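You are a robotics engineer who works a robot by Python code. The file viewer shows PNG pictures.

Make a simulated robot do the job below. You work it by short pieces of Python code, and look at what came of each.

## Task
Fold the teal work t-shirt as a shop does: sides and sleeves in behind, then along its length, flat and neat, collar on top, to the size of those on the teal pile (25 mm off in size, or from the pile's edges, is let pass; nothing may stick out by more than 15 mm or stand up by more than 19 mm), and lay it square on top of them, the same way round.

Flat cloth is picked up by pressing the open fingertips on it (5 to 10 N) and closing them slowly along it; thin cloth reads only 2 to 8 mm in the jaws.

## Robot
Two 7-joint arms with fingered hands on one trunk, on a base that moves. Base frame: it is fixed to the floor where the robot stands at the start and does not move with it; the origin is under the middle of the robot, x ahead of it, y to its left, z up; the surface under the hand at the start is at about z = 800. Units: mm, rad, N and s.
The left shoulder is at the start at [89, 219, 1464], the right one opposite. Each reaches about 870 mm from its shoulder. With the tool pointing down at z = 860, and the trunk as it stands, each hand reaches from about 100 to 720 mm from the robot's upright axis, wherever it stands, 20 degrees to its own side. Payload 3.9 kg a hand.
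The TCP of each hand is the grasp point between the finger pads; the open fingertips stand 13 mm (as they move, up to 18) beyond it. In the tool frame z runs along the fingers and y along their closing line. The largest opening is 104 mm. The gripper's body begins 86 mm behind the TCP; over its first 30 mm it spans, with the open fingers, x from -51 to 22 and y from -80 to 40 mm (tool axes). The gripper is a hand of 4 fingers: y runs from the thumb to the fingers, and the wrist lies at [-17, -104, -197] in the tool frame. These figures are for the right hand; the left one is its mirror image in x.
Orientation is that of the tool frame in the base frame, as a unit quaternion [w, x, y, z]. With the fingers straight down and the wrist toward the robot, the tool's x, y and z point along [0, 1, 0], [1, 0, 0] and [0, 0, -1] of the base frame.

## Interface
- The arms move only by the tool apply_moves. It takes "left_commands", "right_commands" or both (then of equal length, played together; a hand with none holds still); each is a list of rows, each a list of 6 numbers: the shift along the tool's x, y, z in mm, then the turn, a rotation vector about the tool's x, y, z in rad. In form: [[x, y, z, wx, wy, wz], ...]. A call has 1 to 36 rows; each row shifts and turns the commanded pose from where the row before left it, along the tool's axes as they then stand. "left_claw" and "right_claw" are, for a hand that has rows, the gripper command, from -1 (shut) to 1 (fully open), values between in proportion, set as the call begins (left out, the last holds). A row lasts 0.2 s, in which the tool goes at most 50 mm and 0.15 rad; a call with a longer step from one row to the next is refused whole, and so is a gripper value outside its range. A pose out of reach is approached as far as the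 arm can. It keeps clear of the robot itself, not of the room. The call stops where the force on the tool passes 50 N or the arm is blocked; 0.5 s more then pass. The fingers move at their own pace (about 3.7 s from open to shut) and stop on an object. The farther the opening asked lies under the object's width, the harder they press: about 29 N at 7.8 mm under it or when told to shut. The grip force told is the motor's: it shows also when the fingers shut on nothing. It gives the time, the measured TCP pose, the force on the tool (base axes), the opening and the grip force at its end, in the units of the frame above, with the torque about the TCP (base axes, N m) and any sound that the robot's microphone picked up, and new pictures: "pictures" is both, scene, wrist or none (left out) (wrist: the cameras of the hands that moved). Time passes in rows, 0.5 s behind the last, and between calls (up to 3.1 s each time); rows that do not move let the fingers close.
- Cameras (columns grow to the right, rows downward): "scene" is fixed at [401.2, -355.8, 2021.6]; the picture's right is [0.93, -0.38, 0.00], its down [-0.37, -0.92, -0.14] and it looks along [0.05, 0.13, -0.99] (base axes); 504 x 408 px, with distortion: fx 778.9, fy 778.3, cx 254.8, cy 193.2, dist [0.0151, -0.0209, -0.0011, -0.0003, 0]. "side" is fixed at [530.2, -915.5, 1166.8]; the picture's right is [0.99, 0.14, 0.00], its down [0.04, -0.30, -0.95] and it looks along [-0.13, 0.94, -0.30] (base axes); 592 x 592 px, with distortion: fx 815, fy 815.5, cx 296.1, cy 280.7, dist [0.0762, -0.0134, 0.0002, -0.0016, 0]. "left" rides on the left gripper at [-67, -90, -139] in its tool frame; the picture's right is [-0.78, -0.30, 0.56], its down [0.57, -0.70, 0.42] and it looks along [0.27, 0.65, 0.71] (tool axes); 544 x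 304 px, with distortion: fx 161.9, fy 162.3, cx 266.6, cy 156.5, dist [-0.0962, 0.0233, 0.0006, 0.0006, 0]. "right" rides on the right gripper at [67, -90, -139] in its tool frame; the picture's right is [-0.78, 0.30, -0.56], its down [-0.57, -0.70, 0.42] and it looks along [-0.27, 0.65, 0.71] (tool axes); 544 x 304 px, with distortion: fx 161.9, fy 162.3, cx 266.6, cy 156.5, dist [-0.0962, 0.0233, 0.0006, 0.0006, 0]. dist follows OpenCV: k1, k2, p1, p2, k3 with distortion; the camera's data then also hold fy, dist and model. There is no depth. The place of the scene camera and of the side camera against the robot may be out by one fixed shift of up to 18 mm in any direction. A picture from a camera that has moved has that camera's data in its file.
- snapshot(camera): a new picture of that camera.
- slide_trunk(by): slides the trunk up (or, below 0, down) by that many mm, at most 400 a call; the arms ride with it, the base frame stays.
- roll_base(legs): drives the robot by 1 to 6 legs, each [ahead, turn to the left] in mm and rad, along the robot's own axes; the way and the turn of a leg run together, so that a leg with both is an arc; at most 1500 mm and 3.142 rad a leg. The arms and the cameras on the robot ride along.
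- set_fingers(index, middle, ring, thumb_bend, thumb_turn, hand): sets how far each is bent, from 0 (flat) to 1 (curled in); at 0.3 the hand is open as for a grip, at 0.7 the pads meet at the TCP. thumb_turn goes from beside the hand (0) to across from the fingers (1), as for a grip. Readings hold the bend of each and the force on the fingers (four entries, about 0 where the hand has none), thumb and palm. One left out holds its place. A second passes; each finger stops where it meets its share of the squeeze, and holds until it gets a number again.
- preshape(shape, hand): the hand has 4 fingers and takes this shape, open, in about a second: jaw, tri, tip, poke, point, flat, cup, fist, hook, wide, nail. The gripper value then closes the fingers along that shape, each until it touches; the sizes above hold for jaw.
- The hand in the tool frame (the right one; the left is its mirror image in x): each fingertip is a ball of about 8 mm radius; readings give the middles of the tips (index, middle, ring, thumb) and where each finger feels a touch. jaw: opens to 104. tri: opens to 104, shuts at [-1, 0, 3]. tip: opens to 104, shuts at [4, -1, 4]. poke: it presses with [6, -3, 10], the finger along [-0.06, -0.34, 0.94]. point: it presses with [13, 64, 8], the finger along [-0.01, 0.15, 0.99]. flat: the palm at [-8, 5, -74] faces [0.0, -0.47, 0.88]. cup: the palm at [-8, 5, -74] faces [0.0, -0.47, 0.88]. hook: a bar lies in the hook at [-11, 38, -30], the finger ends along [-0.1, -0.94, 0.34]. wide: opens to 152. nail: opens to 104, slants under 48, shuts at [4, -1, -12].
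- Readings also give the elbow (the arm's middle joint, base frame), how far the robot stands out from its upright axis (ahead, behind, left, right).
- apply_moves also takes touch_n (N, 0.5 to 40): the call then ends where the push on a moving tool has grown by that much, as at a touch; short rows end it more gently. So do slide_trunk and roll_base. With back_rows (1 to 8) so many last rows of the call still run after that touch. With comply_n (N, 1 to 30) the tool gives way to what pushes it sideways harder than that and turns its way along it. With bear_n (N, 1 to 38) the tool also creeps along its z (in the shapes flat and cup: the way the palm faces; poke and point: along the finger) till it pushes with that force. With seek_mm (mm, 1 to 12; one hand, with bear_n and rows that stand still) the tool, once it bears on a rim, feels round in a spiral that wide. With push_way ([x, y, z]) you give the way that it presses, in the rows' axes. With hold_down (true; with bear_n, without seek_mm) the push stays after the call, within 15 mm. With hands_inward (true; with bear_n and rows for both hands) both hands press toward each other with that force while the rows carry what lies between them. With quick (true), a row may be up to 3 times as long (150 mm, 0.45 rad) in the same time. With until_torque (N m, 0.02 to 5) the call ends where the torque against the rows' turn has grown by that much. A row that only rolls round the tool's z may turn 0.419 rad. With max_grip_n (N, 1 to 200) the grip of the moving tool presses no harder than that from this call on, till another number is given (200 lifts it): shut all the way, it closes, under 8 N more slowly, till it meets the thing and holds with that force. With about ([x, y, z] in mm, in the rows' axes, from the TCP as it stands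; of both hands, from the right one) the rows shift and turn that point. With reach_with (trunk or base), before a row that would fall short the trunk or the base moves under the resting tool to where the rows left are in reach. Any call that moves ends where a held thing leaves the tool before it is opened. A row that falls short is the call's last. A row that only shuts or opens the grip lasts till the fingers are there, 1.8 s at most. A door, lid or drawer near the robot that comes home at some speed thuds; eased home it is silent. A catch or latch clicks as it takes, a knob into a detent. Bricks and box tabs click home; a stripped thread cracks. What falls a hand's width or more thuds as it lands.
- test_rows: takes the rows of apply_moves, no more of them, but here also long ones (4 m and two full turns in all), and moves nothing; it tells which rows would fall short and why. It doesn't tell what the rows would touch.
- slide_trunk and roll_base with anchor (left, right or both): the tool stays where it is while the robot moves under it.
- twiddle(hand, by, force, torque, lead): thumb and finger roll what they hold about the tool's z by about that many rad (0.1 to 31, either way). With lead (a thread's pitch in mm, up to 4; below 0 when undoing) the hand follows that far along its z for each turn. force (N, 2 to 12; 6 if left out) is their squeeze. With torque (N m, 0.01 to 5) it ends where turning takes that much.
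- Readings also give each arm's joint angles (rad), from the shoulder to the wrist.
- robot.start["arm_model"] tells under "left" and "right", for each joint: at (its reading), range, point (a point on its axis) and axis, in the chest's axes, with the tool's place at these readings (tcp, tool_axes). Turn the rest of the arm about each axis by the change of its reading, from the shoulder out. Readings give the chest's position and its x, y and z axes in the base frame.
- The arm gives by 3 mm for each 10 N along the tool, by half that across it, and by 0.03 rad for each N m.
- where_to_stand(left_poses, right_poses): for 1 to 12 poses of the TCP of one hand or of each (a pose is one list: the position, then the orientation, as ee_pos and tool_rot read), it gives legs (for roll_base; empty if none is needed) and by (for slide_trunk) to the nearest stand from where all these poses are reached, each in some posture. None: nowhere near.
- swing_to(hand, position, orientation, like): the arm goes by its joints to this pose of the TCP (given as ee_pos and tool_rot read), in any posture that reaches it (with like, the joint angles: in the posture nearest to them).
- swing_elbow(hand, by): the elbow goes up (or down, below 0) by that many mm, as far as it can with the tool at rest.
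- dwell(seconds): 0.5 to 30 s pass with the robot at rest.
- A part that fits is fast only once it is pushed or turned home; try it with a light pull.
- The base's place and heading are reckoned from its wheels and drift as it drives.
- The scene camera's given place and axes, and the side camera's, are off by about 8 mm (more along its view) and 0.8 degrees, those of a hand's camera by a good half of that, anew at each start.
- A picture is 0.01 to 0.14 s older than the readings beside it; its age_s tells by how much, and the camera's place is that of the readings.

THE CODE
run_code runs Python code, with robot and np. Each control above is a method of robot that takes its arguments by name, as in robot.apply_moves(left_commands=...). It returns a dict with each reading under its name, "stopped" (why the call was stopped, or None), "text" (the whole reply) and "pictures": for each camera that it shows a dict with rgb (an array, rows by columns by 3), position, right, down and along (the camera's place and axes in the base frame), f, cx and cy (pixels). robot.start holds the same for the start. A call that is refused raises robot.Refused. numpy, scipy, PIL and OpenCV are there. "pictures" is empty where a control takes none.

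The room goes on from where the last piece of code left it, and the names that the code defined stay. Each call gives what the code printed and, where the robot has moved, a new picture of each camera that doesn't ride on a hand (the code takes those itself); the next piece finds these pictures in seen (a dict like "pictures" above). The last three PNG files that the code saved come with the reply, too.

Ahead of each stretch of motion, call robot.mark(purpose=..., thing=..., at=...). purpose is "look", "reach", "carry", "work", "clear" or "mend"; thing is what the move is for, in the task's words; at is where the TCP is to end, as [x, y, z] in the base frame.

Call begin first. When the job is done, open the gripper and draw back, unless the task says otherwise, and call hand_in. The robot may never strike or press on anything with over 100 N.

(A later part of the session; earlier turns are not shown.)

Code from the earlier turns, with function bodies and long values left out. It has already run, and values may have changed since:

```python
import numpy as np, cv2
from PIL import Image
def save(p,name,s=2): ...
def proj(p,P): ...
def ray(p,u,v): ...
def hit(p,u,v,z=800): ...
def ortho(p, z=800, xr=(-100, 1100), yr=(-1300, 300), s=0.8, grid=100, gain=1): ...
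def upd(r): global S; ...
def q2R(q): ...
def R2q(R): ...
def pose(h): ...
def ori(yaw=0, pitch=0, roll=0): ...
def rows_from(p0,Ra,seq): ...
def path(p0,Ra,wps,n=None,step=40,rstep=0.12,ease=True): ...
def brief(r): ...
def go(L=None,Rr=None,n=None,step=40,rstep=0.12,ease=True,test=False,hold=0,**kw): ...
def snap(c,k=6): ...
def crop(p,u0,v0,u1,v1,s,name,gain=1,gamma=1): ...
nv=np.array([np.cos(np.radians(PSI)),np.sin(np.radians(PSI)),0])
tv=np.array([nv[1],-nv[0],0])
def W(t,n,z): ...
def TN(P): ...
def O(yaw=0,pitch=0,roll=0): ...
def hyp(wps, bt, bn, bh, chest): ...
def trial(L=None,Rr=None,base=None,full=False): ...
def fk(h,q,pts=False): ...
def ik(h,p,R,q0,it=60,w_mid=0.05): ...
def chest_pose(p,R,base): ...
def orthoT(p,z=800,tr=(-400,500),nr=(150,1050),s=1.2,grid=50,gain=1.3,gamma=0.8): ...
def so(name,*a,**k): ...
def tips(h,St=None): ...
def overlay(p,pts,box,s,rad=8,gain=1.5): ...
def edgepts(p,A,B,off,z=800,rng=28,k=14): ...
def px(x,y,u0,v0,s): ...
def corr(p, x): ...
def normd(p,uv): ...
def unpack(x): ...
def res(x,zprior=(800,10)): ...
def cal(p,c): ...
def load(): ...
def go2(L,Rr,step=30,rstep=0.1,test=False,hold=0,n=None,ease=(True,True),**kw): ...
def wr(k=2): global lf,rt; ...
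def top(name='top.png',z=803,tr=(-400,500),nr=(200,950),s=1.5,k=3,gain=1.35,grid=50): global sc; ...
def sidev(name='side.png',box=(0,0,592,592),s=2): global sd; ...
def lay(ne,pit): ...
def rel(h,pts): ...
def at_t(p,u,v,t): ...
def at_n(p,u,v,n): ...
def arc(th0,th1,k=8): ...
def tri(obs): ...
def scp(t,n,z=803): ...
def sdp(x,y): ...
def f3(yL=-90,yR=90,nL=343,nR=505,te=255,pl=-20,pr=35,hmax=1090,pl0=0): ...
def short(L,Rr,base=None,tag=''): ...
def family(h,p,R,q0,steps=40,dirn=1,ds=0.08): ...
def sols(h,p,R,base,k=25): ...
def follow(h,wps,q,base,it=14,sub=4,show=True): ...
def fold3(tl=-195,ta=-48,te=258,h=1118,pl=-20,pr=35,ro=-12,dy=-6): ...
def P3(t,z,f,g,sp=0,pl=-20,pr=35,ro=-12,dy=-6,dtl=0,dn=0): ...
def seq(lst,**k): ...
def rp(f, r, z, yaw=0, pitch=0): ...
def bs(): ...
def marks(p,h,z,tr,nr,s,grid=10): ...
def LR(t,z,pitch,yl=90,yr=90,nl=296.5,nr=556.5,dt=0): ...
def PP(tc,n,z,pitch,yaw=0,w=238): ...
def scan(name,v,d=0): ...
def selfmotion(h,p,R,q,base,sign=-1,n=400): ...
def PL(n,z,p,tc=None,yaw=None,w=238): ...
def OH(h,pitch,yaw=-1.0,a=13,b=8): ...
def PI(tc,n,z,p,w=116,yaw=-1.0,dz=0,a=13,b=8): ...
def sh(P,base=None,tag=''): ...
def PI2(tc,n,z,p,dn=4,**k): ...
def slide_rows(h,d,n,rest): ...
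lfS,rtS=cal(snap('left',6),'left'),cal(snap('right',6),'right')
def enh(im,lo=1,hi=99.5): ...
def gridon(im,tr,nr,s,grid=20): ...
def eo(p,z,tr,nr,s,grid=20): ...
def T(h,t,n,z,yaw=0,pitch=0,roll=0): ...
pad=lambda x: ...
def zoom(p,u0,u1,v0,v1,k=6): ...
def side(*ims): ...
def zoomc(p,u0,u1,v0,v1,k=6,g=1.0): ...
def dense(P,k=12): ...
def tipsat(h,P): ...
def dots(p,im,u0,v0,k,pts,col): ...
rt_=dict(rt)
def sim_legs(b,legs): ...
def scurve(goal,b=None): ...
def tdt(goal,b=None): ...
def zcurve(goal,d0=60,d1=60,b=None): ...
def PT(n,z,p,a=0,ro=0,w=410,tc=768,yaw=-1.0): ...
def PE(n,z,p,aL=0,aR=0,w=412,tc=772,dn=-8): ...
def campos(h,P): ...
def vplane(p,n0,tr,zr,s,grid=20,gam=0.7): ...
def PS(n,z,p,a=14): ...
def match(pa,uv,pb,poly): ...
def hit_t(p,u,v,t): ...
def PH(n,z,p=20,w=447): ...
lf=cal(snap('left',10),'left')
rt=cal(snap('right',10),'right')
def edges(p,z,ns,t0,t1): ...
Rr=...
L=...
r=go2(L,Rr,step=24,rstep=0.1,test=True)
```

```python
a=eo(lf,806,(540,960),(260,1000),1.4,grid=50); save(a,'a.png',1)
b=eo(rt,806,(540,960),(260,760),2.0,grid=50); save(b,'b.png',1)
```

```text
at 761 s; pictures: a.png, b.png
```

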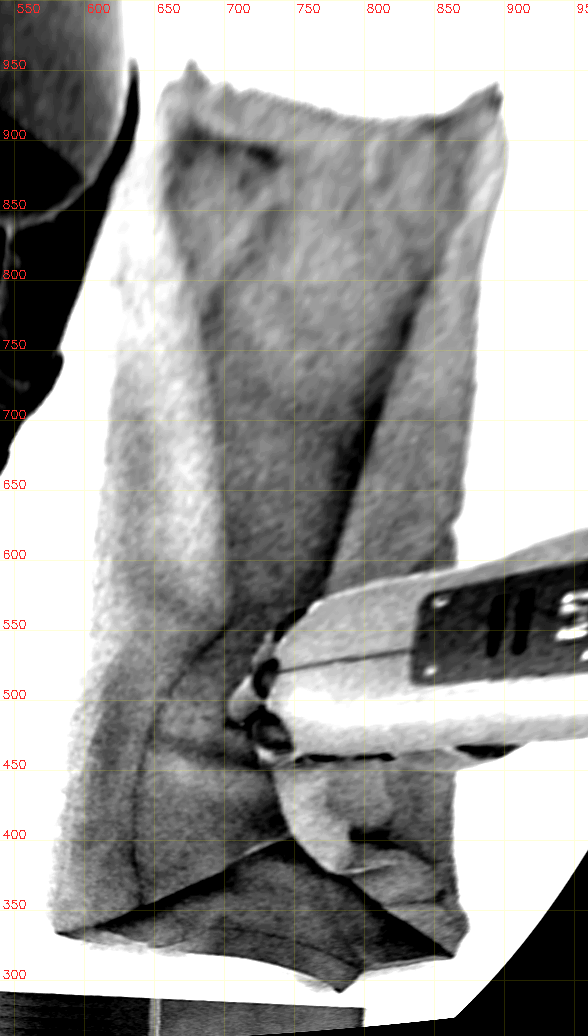

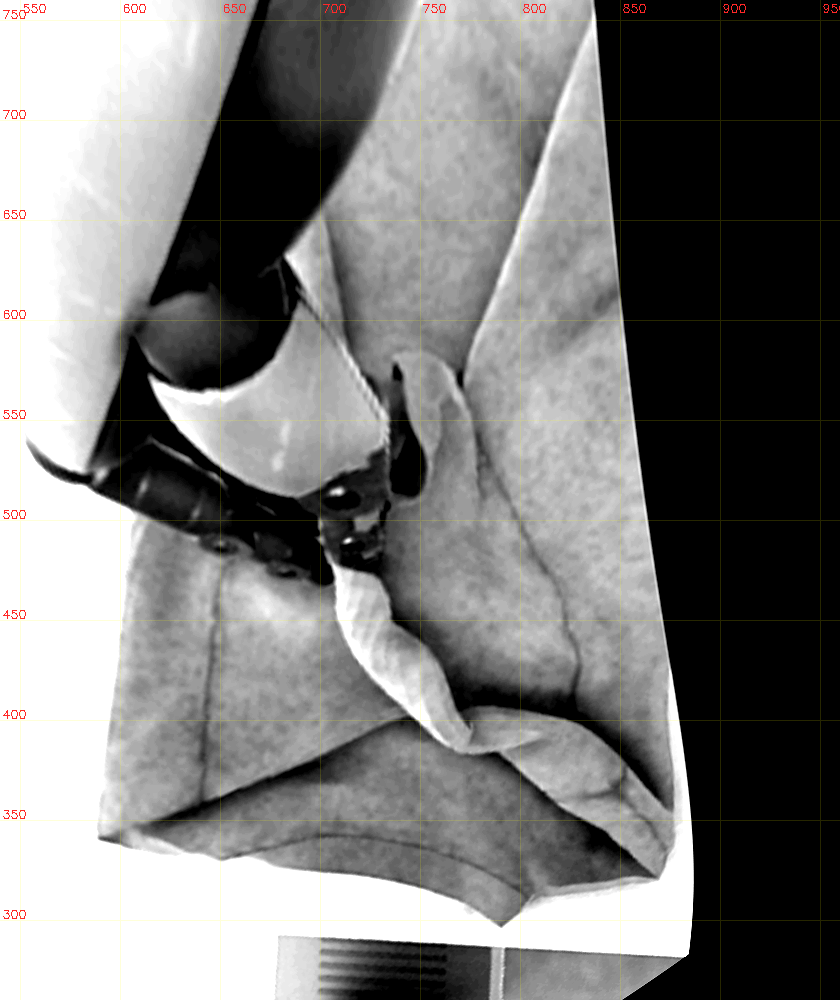

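```python
save(zoomc(rt,60,360,150,304,4),'a.png',1)
save(zoomc(lf,300,520,0,140,5),'b.png',1)
print([TN(x).round(0) for x in tips('right')])
```

```text
[array([702., 456., 864.]), array([705., 474., 865.]), array([708., 492., 870.]), array([716., 463., 871.])]
at 761 s; pictures: a.png, b.png
```

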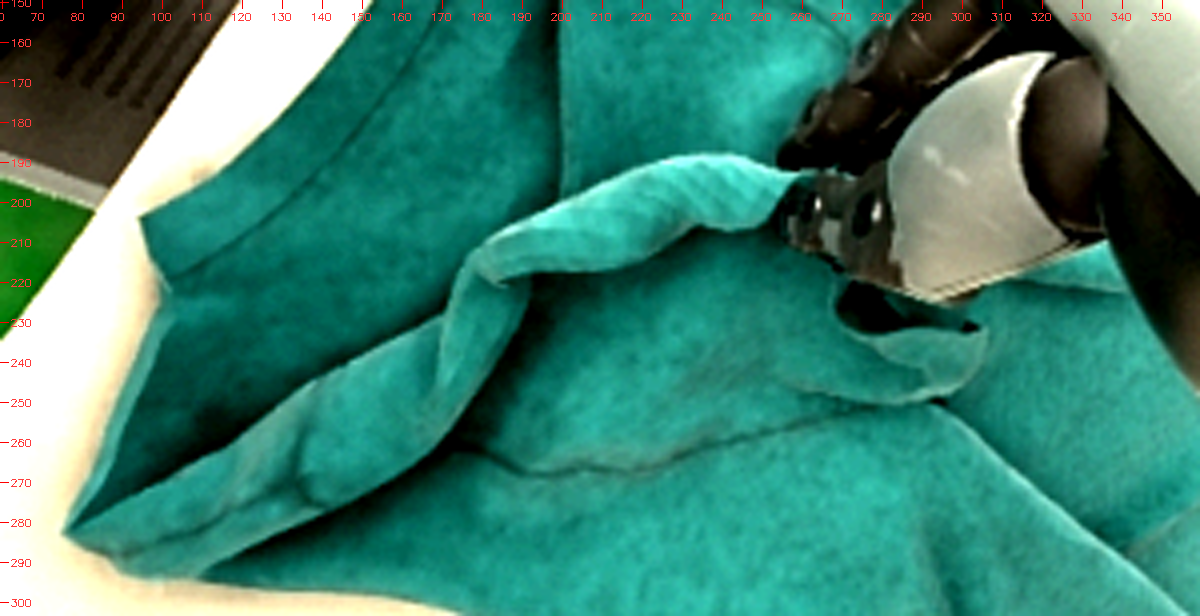

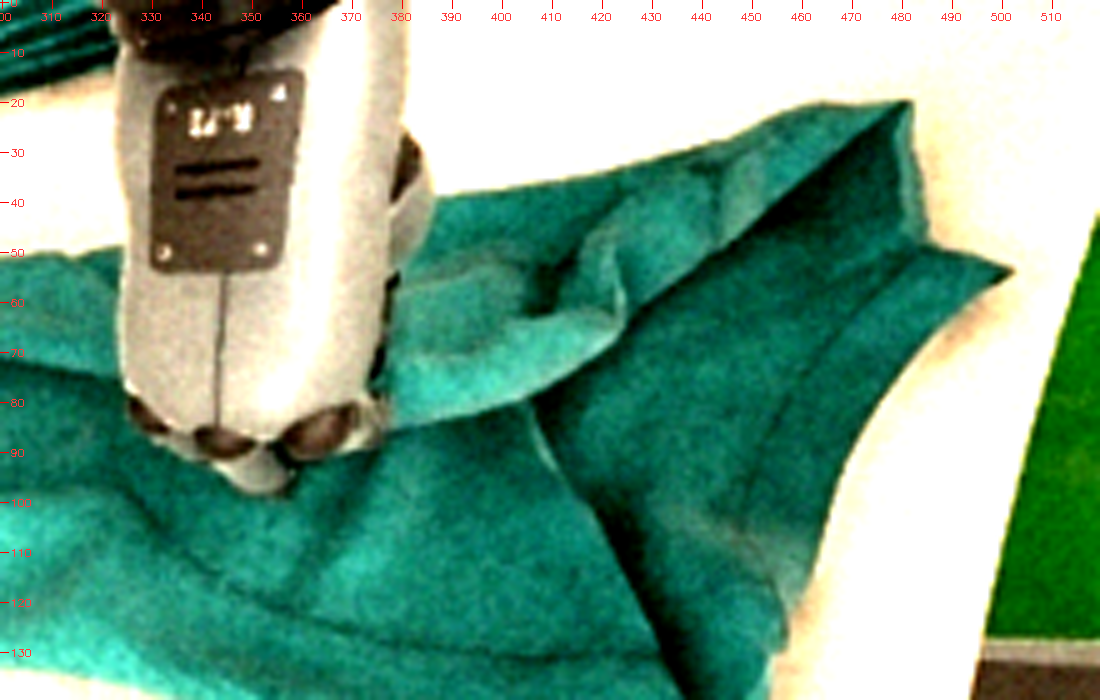

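```python
for nm,a,b in [('shoulder',(77,283),(481,20)),('necktip',(95,204),(502,54)),('kink',(179,213),(424,64)),('arm-top',(133,247),(444,47)),('kink2',(168,250),(420,44))]:
    try:
        r=tri([(rt,a),(lf,b)]);print(nm,r if not isinstance(r,np.ndarray) else TN(r))
    except Exception as e:
        r=tri([(rt,*a),(lf,*b)]);print(nm,r if not isinstance(r,np.ndarray) else TN(r))
```

```text
shoulder (array([879.4, 314.5, 791.4]), [3.5, 3.2])
necktip (array([796. , 287.9, 790.5]), [2.9, 3.9])
kink (array([762.5, 383.4, 827.7]), [3.1, 2.5])
arm-top (array([826.8, 351.8, 798. ]), [1.0, 0.9])
kink2 (array([801.4, 392. , 836.4]), [0.7, 0.5])
at 761 s; pictures: none, as the robot has not moved
```

```python
import os,glob
print(os.getcwd(), sorted(os.listdir('.'))[-40:])
g=dict(globals())
for k,v in g.items():
    if isinstance(v,dict) and 'rgb' in v: print(k, TN(v['position']).round(0), [kk for kk in v.keys() if kk not in ('rgb','position','right','down','along','f','cx','cy','fy','dist','model')])
    elif isinstance(v,(list,tuple)) and len(v) and isinstance(v[0],dict) and 'rgb' in v[0]: print(k,'list',len(v))
```

```text
/workdir/runs/start0 ['.link', '.mark', '.new', '.shown', 'a.png', 'b.png', 'before.png', 'c.png', 'left.png', 'now.json', 'o.png', 'o0.png', 'o2.png', 'o_left.png', 'o_right.png', 'o_scene.png', 'pics', 'pre.png', 'printed.txt', 'right.png', 'scene.png', 'side.png', 'top.png', 'wrists.png', 'z.png']
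pl1 [ 615.  571. 1308.] ['age_s']
sc0 [ 201.  497. 2022.] ['age_s']
pl2 [ 774.  325. 1308.] ['age_s', 'S']
lf1 [ 172.  508. 1264.] ['age_s']
sc1 [ 202.  497. 2022.] ['age_s']
lf2 [-177.  596. 1269.] ['age_s']
rt2 [ 277.  649. 1270.] ['age_s']
sc2 [ 202.  497. 2022.] ['age_s']
sd2 [ 686.  805. 1167.] ['age_s']
lf3 [-177.  596. 1040.] ['age_s']
rt3 [ 278.  648. 1040.] ['age_s']
sc3 [ 202.  497. 2022.] ['age_s']
sd3 [ 686.  805. 1167.] ['age_s']
lf4 [-202.  614.  955.] ['age_s']
rt4 [267. 658. 950.] ['age_s']
lf5 [-202.  614.  956.] ['age_s']
rt5 [265. 660. 953.] ['age_s']
lf [ 468.  424. 1133.] ['age_s']
rt [ 709.  393. 1039.] ['age_s']
sc [ 206.  500. 2065.] ['age_s']
sd [ 687.  810. 1175.] ['age_s']
pr [ 253.  430. 1210.] ['age_s']
sc_pre [ 206.  500. 2065.] ['age_s']
sdq [ 686.  805. 1167.] ['age_s']
lfA [1147.  392. 1394.] ['age_s']
rtA [1250.  389. 1397.] ['age_s']
lfB [1141.  631. 1393.] ['age_s']
rtB [1245.  629. 1396.] ['age_s']
lfC [1127.  622. 1163.] ['age_s']
rtC [1229.  622. 1166.] ['age_s']
lfH [ 740.  757. 1156.] ['age_s']
rtH [ 865.  759. 1159.] ['age_s']
lfS [ 729.  430. 1155.] ['age_s']
rtS [ 854.  432. 1158.] ['age_s']
rt_ [ 829.  429. 1076.] ['age_s']
at 761 s; pictures: none, as the robot has not moved
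```

```python
fs=sorted(glob.glob('pics/*'),key=os.path.getmtime)
print(len(fs),fs[-24:])
a=eo(rtS,803,(640,1240),(260,760),1.6,grid=50); save(a,'a.png',1)
b=eo(rt_,803,(640,1240),(260,760),1.6,grid=50); save(b,'b.png',1)
```

```text
3536 ['pics/683_scene.json', 'pics/683_scene.png', 'pics/1208_right.png', 'pics/1545_left.json', 'pics/363_scene.json', 'pics/1387_right.json', 'pics/729_right.json', 'pics/1624_left.png', 'pics/636_right.png', 'pics/1191_left.png', 'pics/1764_left.png', 'pics/1867_right.json', 'pics/1199_left.json', 'pics/084_left.png', 'pics/1083_left.png', 'pics/017_right.png', 'pics/344_right.json', 'pics/1856_left.png', 'pics/1492_left.json', 'pics/1390_right.png', 'pics/503_side.png', 'pics/2072_left.json', 'pics/2099_right.json', 'pics/1469_left.png']
at 761 s; pictures: a.png, b.png
```

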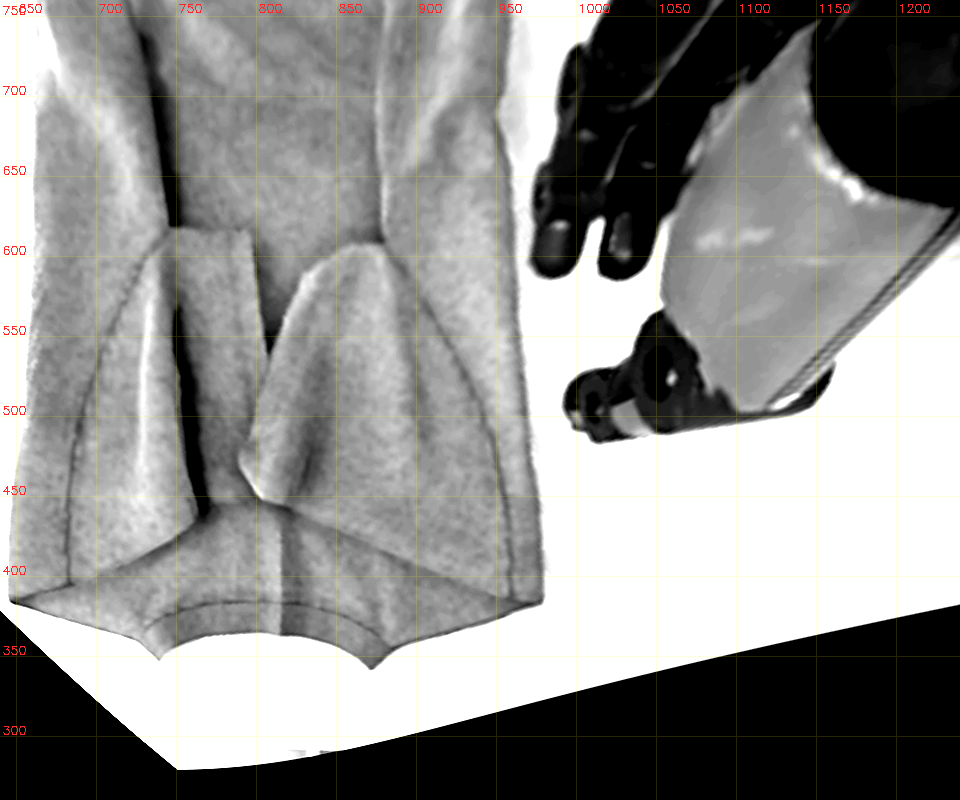

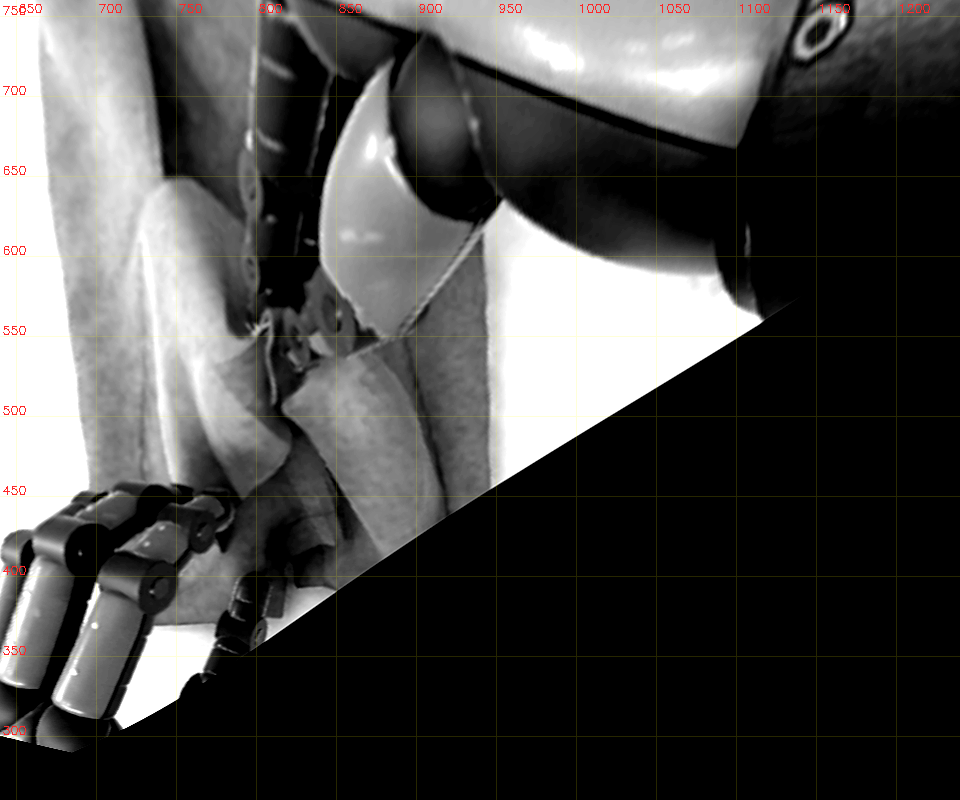

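```python
import re,json
fs=[(int(re.match(r'pics/(\d+)_',f).group(1)),f) for f in glob.glob('pics/*.png') if 'left' in f or 'right' in f]
fs.sort();print(fs[-1],len(fs))
print(open(fs[-1][1].replace('.png','.json')).read()[:600])
sel=fs[-96::2]
ims=[]
for k,f in sel:
    im=np.array(Image.open(f).convert('RGB').resize((272,152)));im=im.copy();cv2.putText(im,f[5:-4],(4,14),0,0.5,(255,0,0),1);ims.append(im)
sheet=np.vstack([np.hstack(ims[i:i+6]) for i in range(0,48,6)]);save(sheet,'a.png',1)
```

```text
(2106, 'pics/2106_right.png') 1148
{"position": [133.1, -805.0, 1033.8], "right": [0.9261, 0.0663, 0.3714], "down": [0.103, -0.9915, -0.08], "along": [0.3629, 0.1123, -0.925], "f": 161.9, "cx": 266.6, "cy": 156.5, "fy": 162.3, "dist": [-0.0962, 0.0233, 0.0006, 0.0006, 0], "model": "radial", "age_s": 0.052}
at 761 s; pictures: a.png
```

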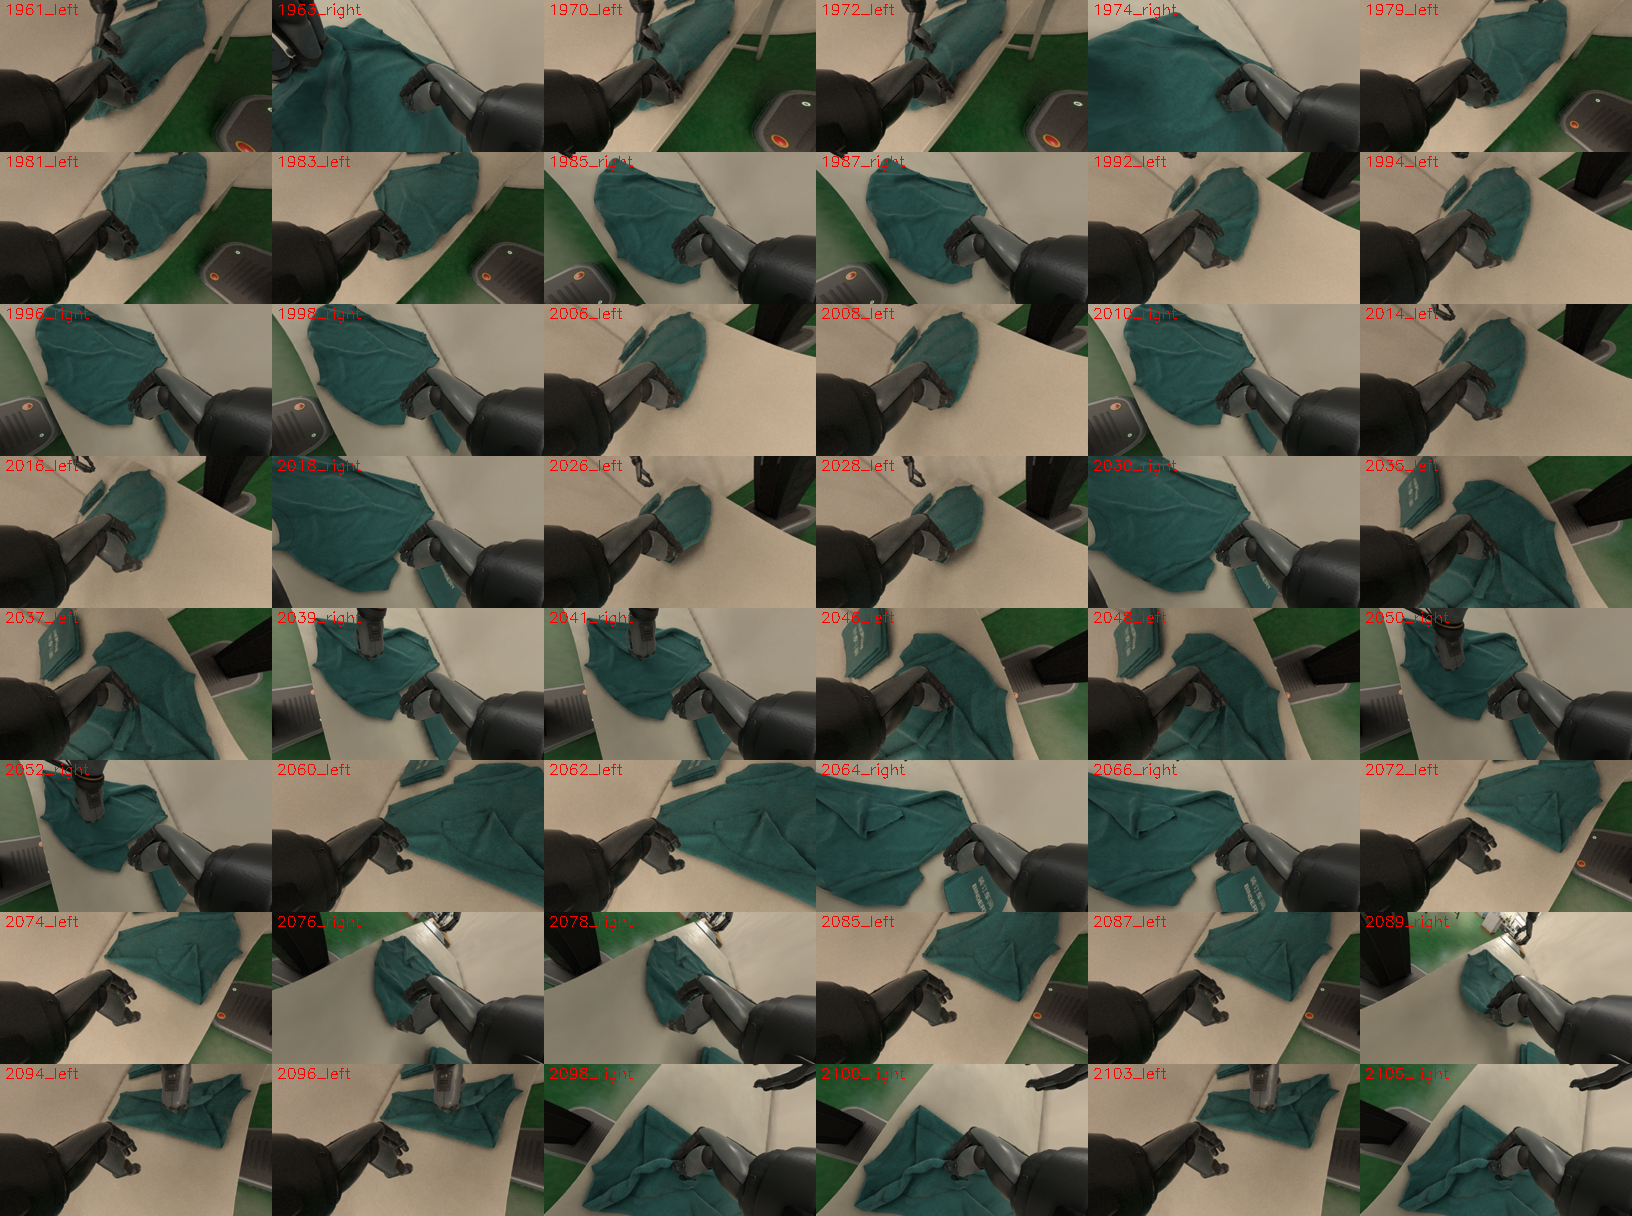

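```python
def ldp(k,h):
    j=json.load(open(f'pics/{k}_{h}.json'));p={kk:(np.array(v) if isinstance(v,list) else v) for kk,v in j.items()}
    p['rgb']=np.array(Image.open(f'pics/{k}_{h}.png').convert('RGB'));return cal(p,h)
p1=ldp(2041,'right');p2=ldp(2066,'right');p3=ldp(2089,'right');p4=ldp(2072,'left')
for p in (p1,p2,p3,p4):print(TN(p['position']).round(0))
a=eo(p1,803,(560,1160),(260,1000),1.3,grid=50); save(a,'a.png',1)
b=eo(p2,803,(560,1160),(260,1000),1.3,grid=50); save(b,'b.png',1)
c=eo(p4,806,(560,1160),(260,1000),1.3,grid=50); save(c,'c.png',1)
# TCP at pinch time from camera pose
j=json.load(open('pics/2089_right.json'))
Rc=np.array([j['right'],j['down'],j['along']]).T
Rt=np.array([[-0.78,0.30,-0.56],[-0.57,-0.70,0.42],[-0.27,0.65,0.71]]).T
Rtool=Rc@np.linalg.inv(Rt);print('tcp at pinch',TN(np.array(j['position'])-Rtool@np.array([67,-90,-139])))
```

```text
[ 976.  386. 1136.]
[ 939.  510. 1134.]
[1155.  379. 1004.]
[ 505.  384. 1130.]
tcp at pinch [1047.   451.4  874. ]
at 761 s; pictures: a.png, b.png, c.png
```

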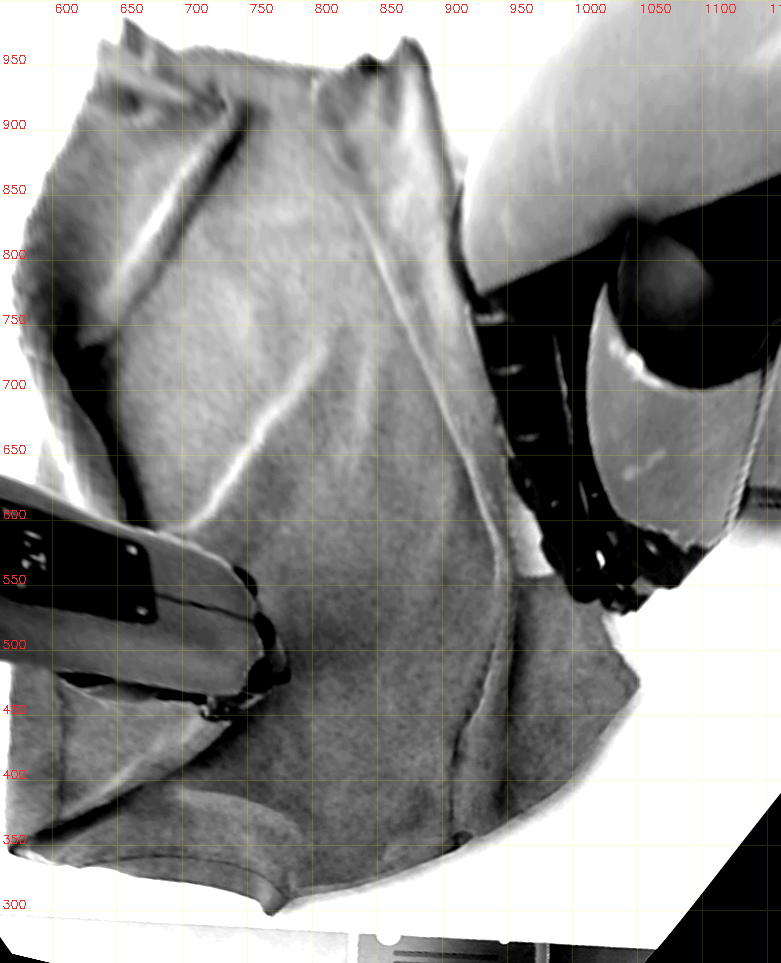

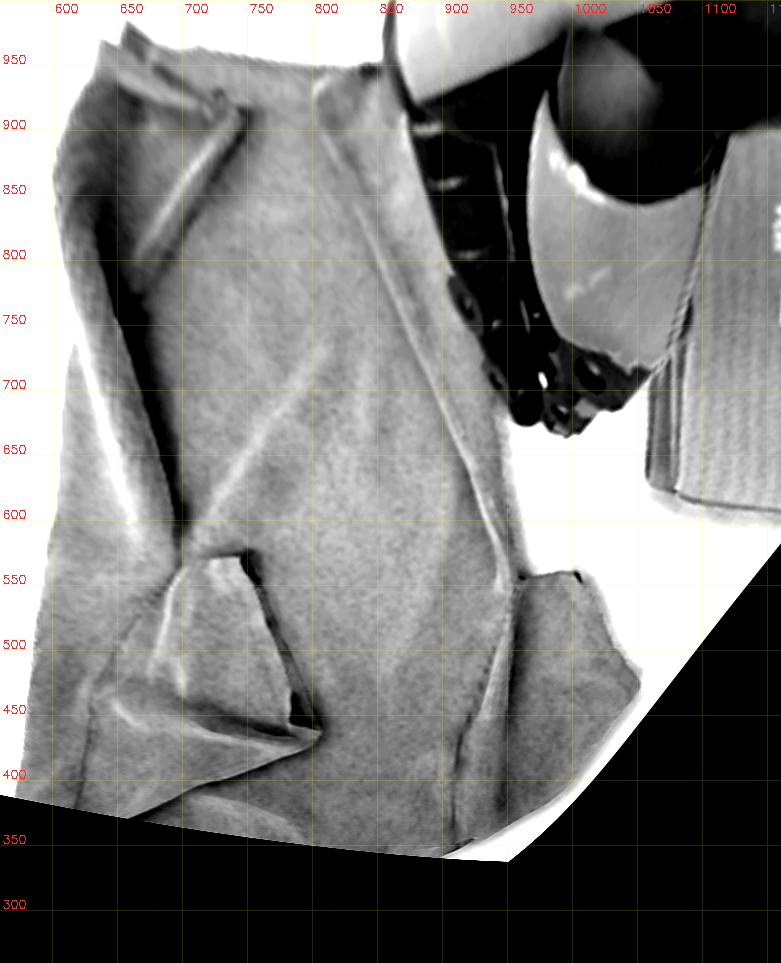

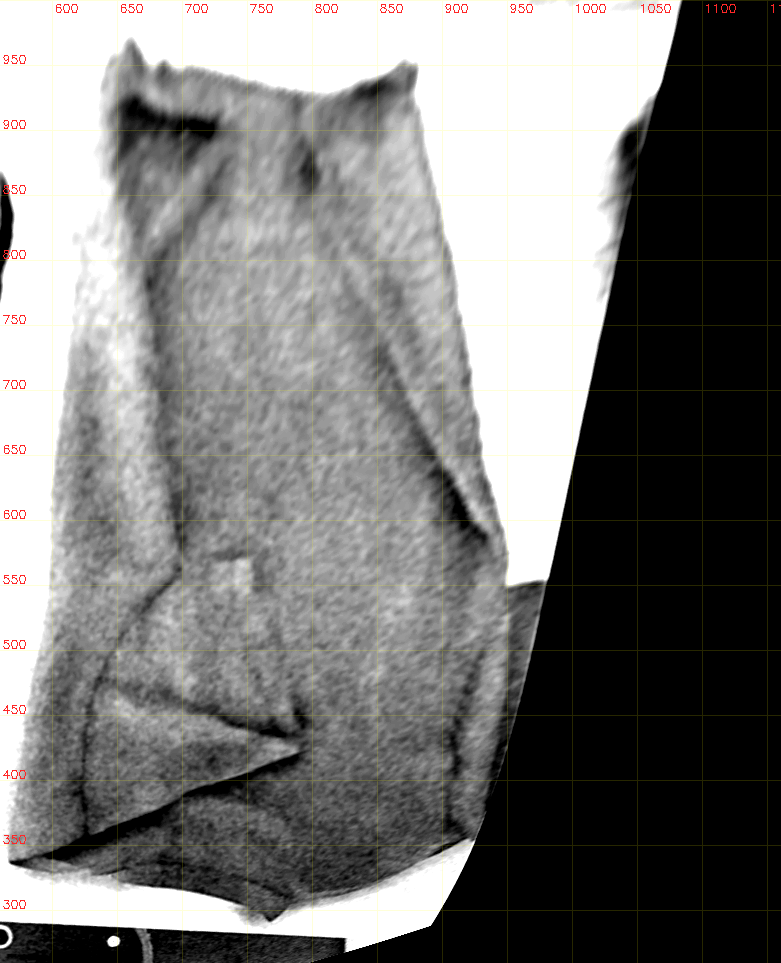

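```python
way=[T('right',760,458,925,80,-20),T('right',840,452,965,80,-12),T('right',925,452,950,80,-4)]
r=go(Rr=way,step=28,test=True)
if 'every row' in r['text']:
    robot.mark(purpose='mend',thing='right sleeve of the t-shirt',at=list(way[-1][0]))
    r=go(Rr=way,step=28,hold=1)
    wr(2)
    a=eo(lf,806,(540,1060),(260,1000),1.4,grid=50); save(a,'a.png',1)
```

```text
12 every row is in reach
right fingertips at the last pose, as now bent (base frame): [[113.0, -1015.0, 945.0], [128.0, -1025.0, 946.0], [143.0, -1036.0, 951.0], [114.0, -1032.0, 947.0]]
stopped: None
left pos [ 335.1 -611.7  979.4] F [0.3, 0.4, 0.4] w 29.0 gf 0.1
right pos [  117.1 -1022.4   950.8] F [0.3, 0.4, -0.3] w 0.0 gf 28.5
base [-295.3, -724.1, -0.376] chest [-293.5, -724.3, 1249.3] t 763.9
at 764 s; pictures: scene, side, wrists.png, a.png
```

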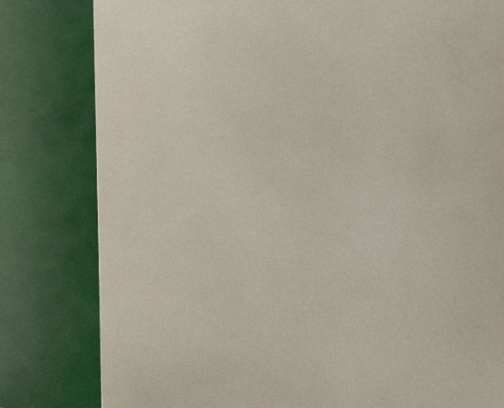

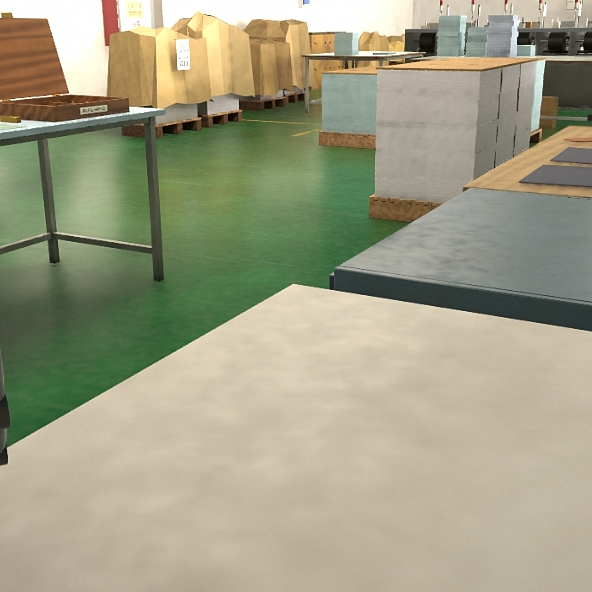

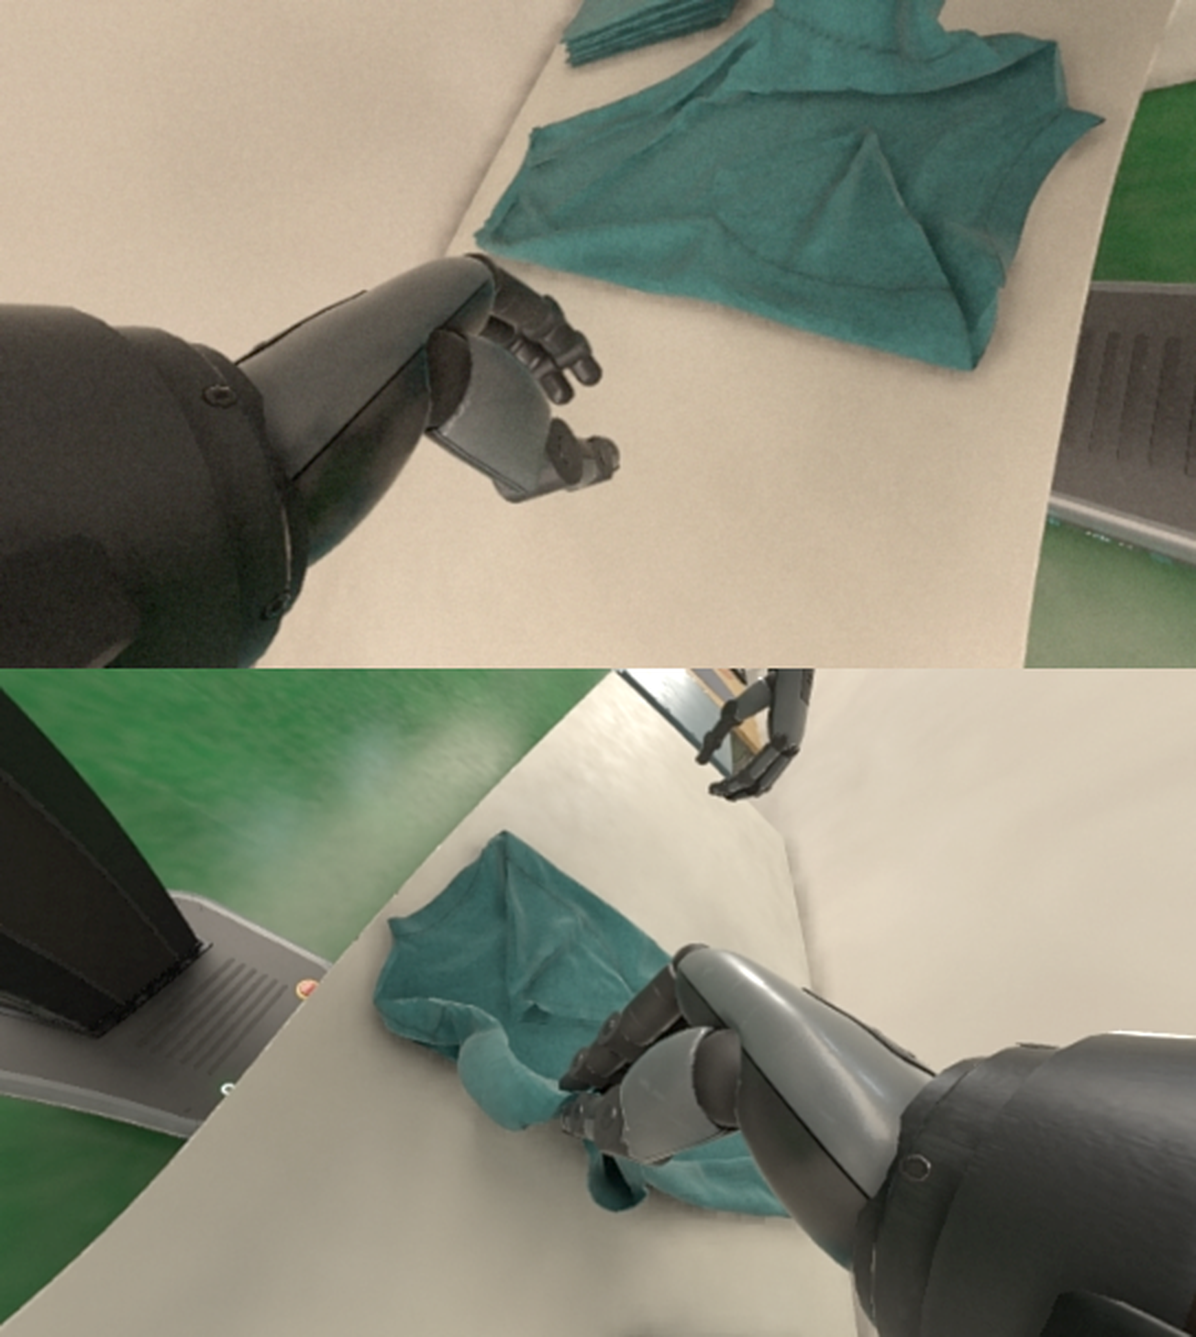

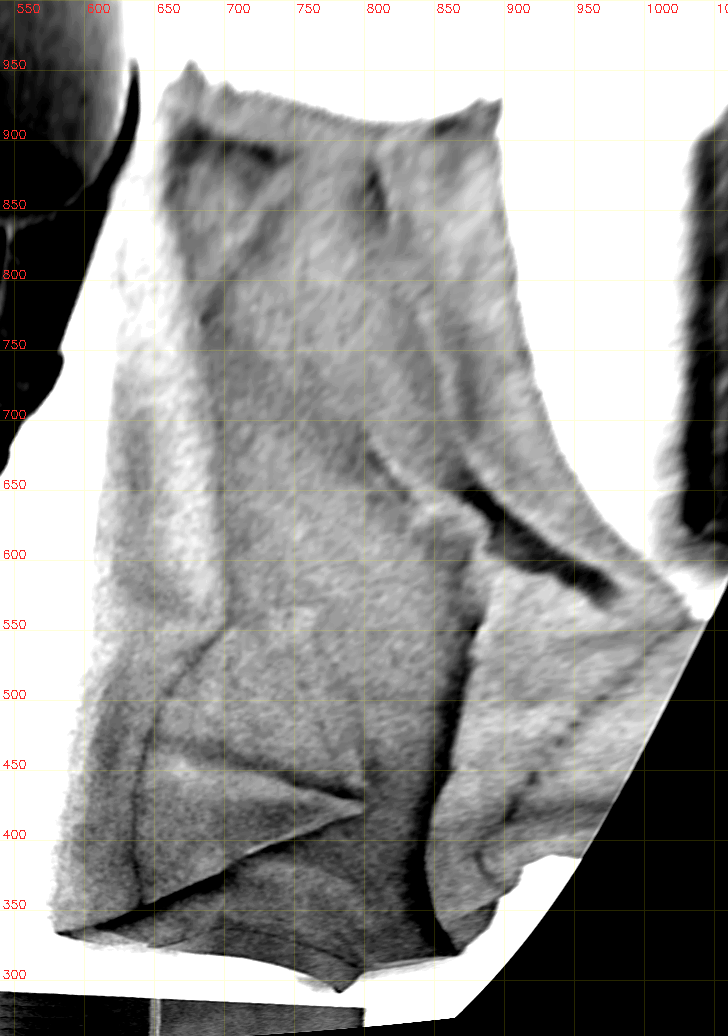

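```python
save(zoomc(rt,150,380,120,270,5),'a.png',1)
save(zoomc(lf,240,520,0,120,4),'b.png',1)
```

```text
at 764 s; pictures: a.png, b.png
```

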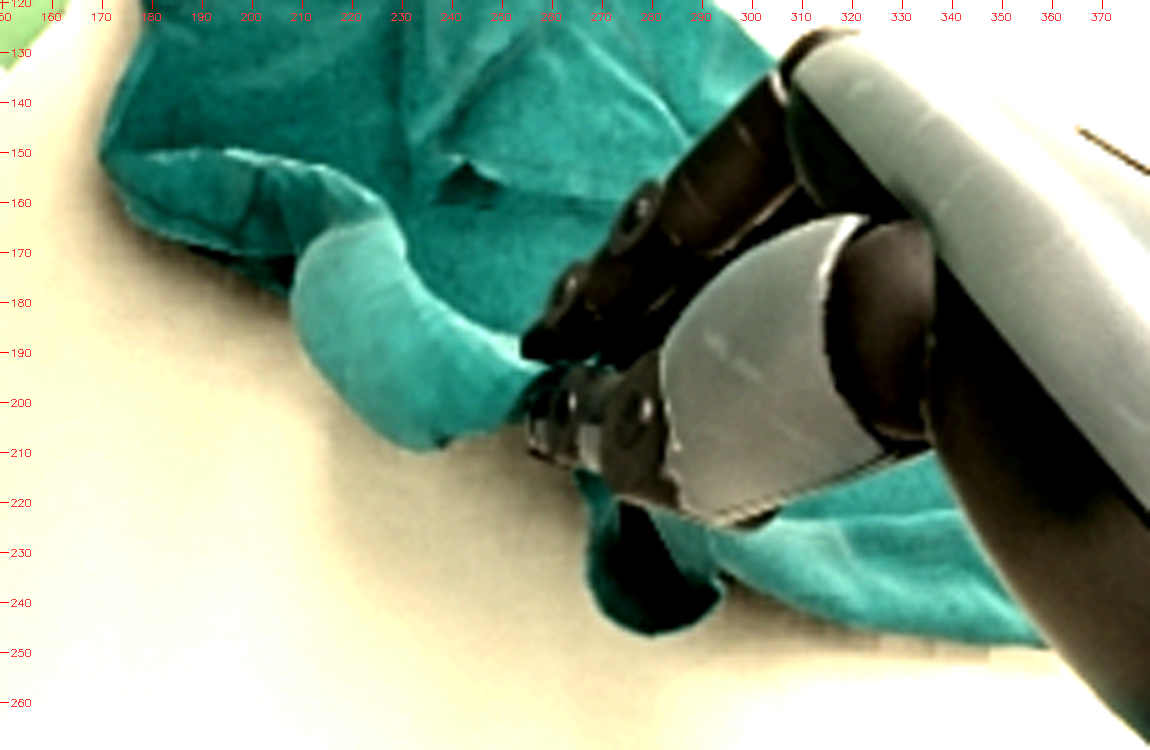

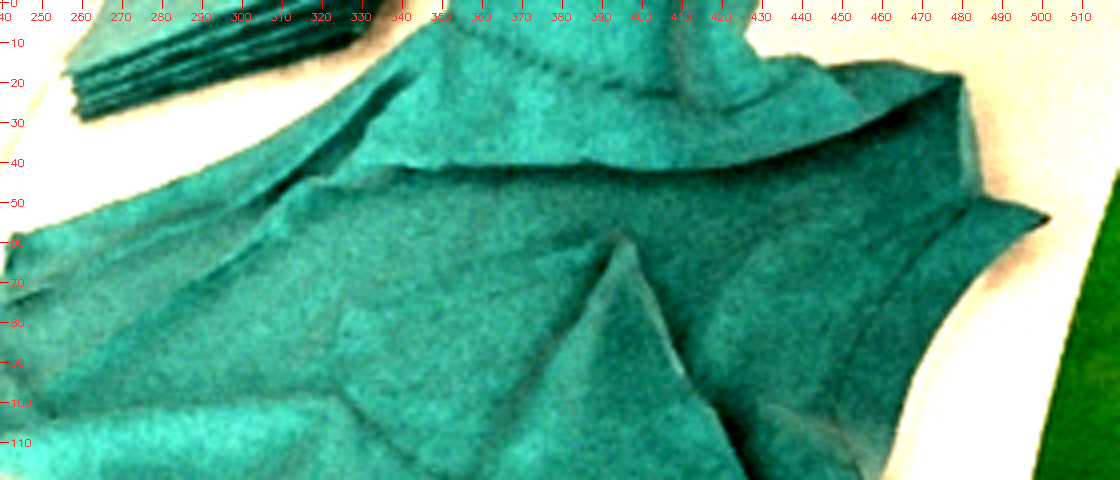

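```python
way=[T('right',958,488,958,80,-2),T('right',992,492,940,80,4)]
r=go(Rr=way,step=22,test=True)
if 'every row' in r['text']:
    r=go(Rr=way,step=22,hold=1)
    wr(2)
    a=eo(lf,806,(540,1060),(260,1000),1.4,grid=50); save(a,'a.png',1)
```

```text
7 every row is in reach
right fingertips at the last pose, as now bent (base frame): [[129.0, -1091.0, 935.0], [144.0, -1101.0, 936.0], [158.0, -1113.0, 940.0], [129.0, -1109.0, 936.0]]
stopped: None
left pos [ 335.  -611.7  979.4] F [0.2, 0.4, 0.2] w 29.0 gf 0.0
right pos [  132.7 -1099.3   939.5] F [0.4, 0.7, -0.3] w 0.0 gf 29.0
base [-295.3, -724.1, -0.376] chest [-293.6, -724.3, 1249.3] t 766.1
at 766 s; pictures: scene, side, wrists.png, a.png
```

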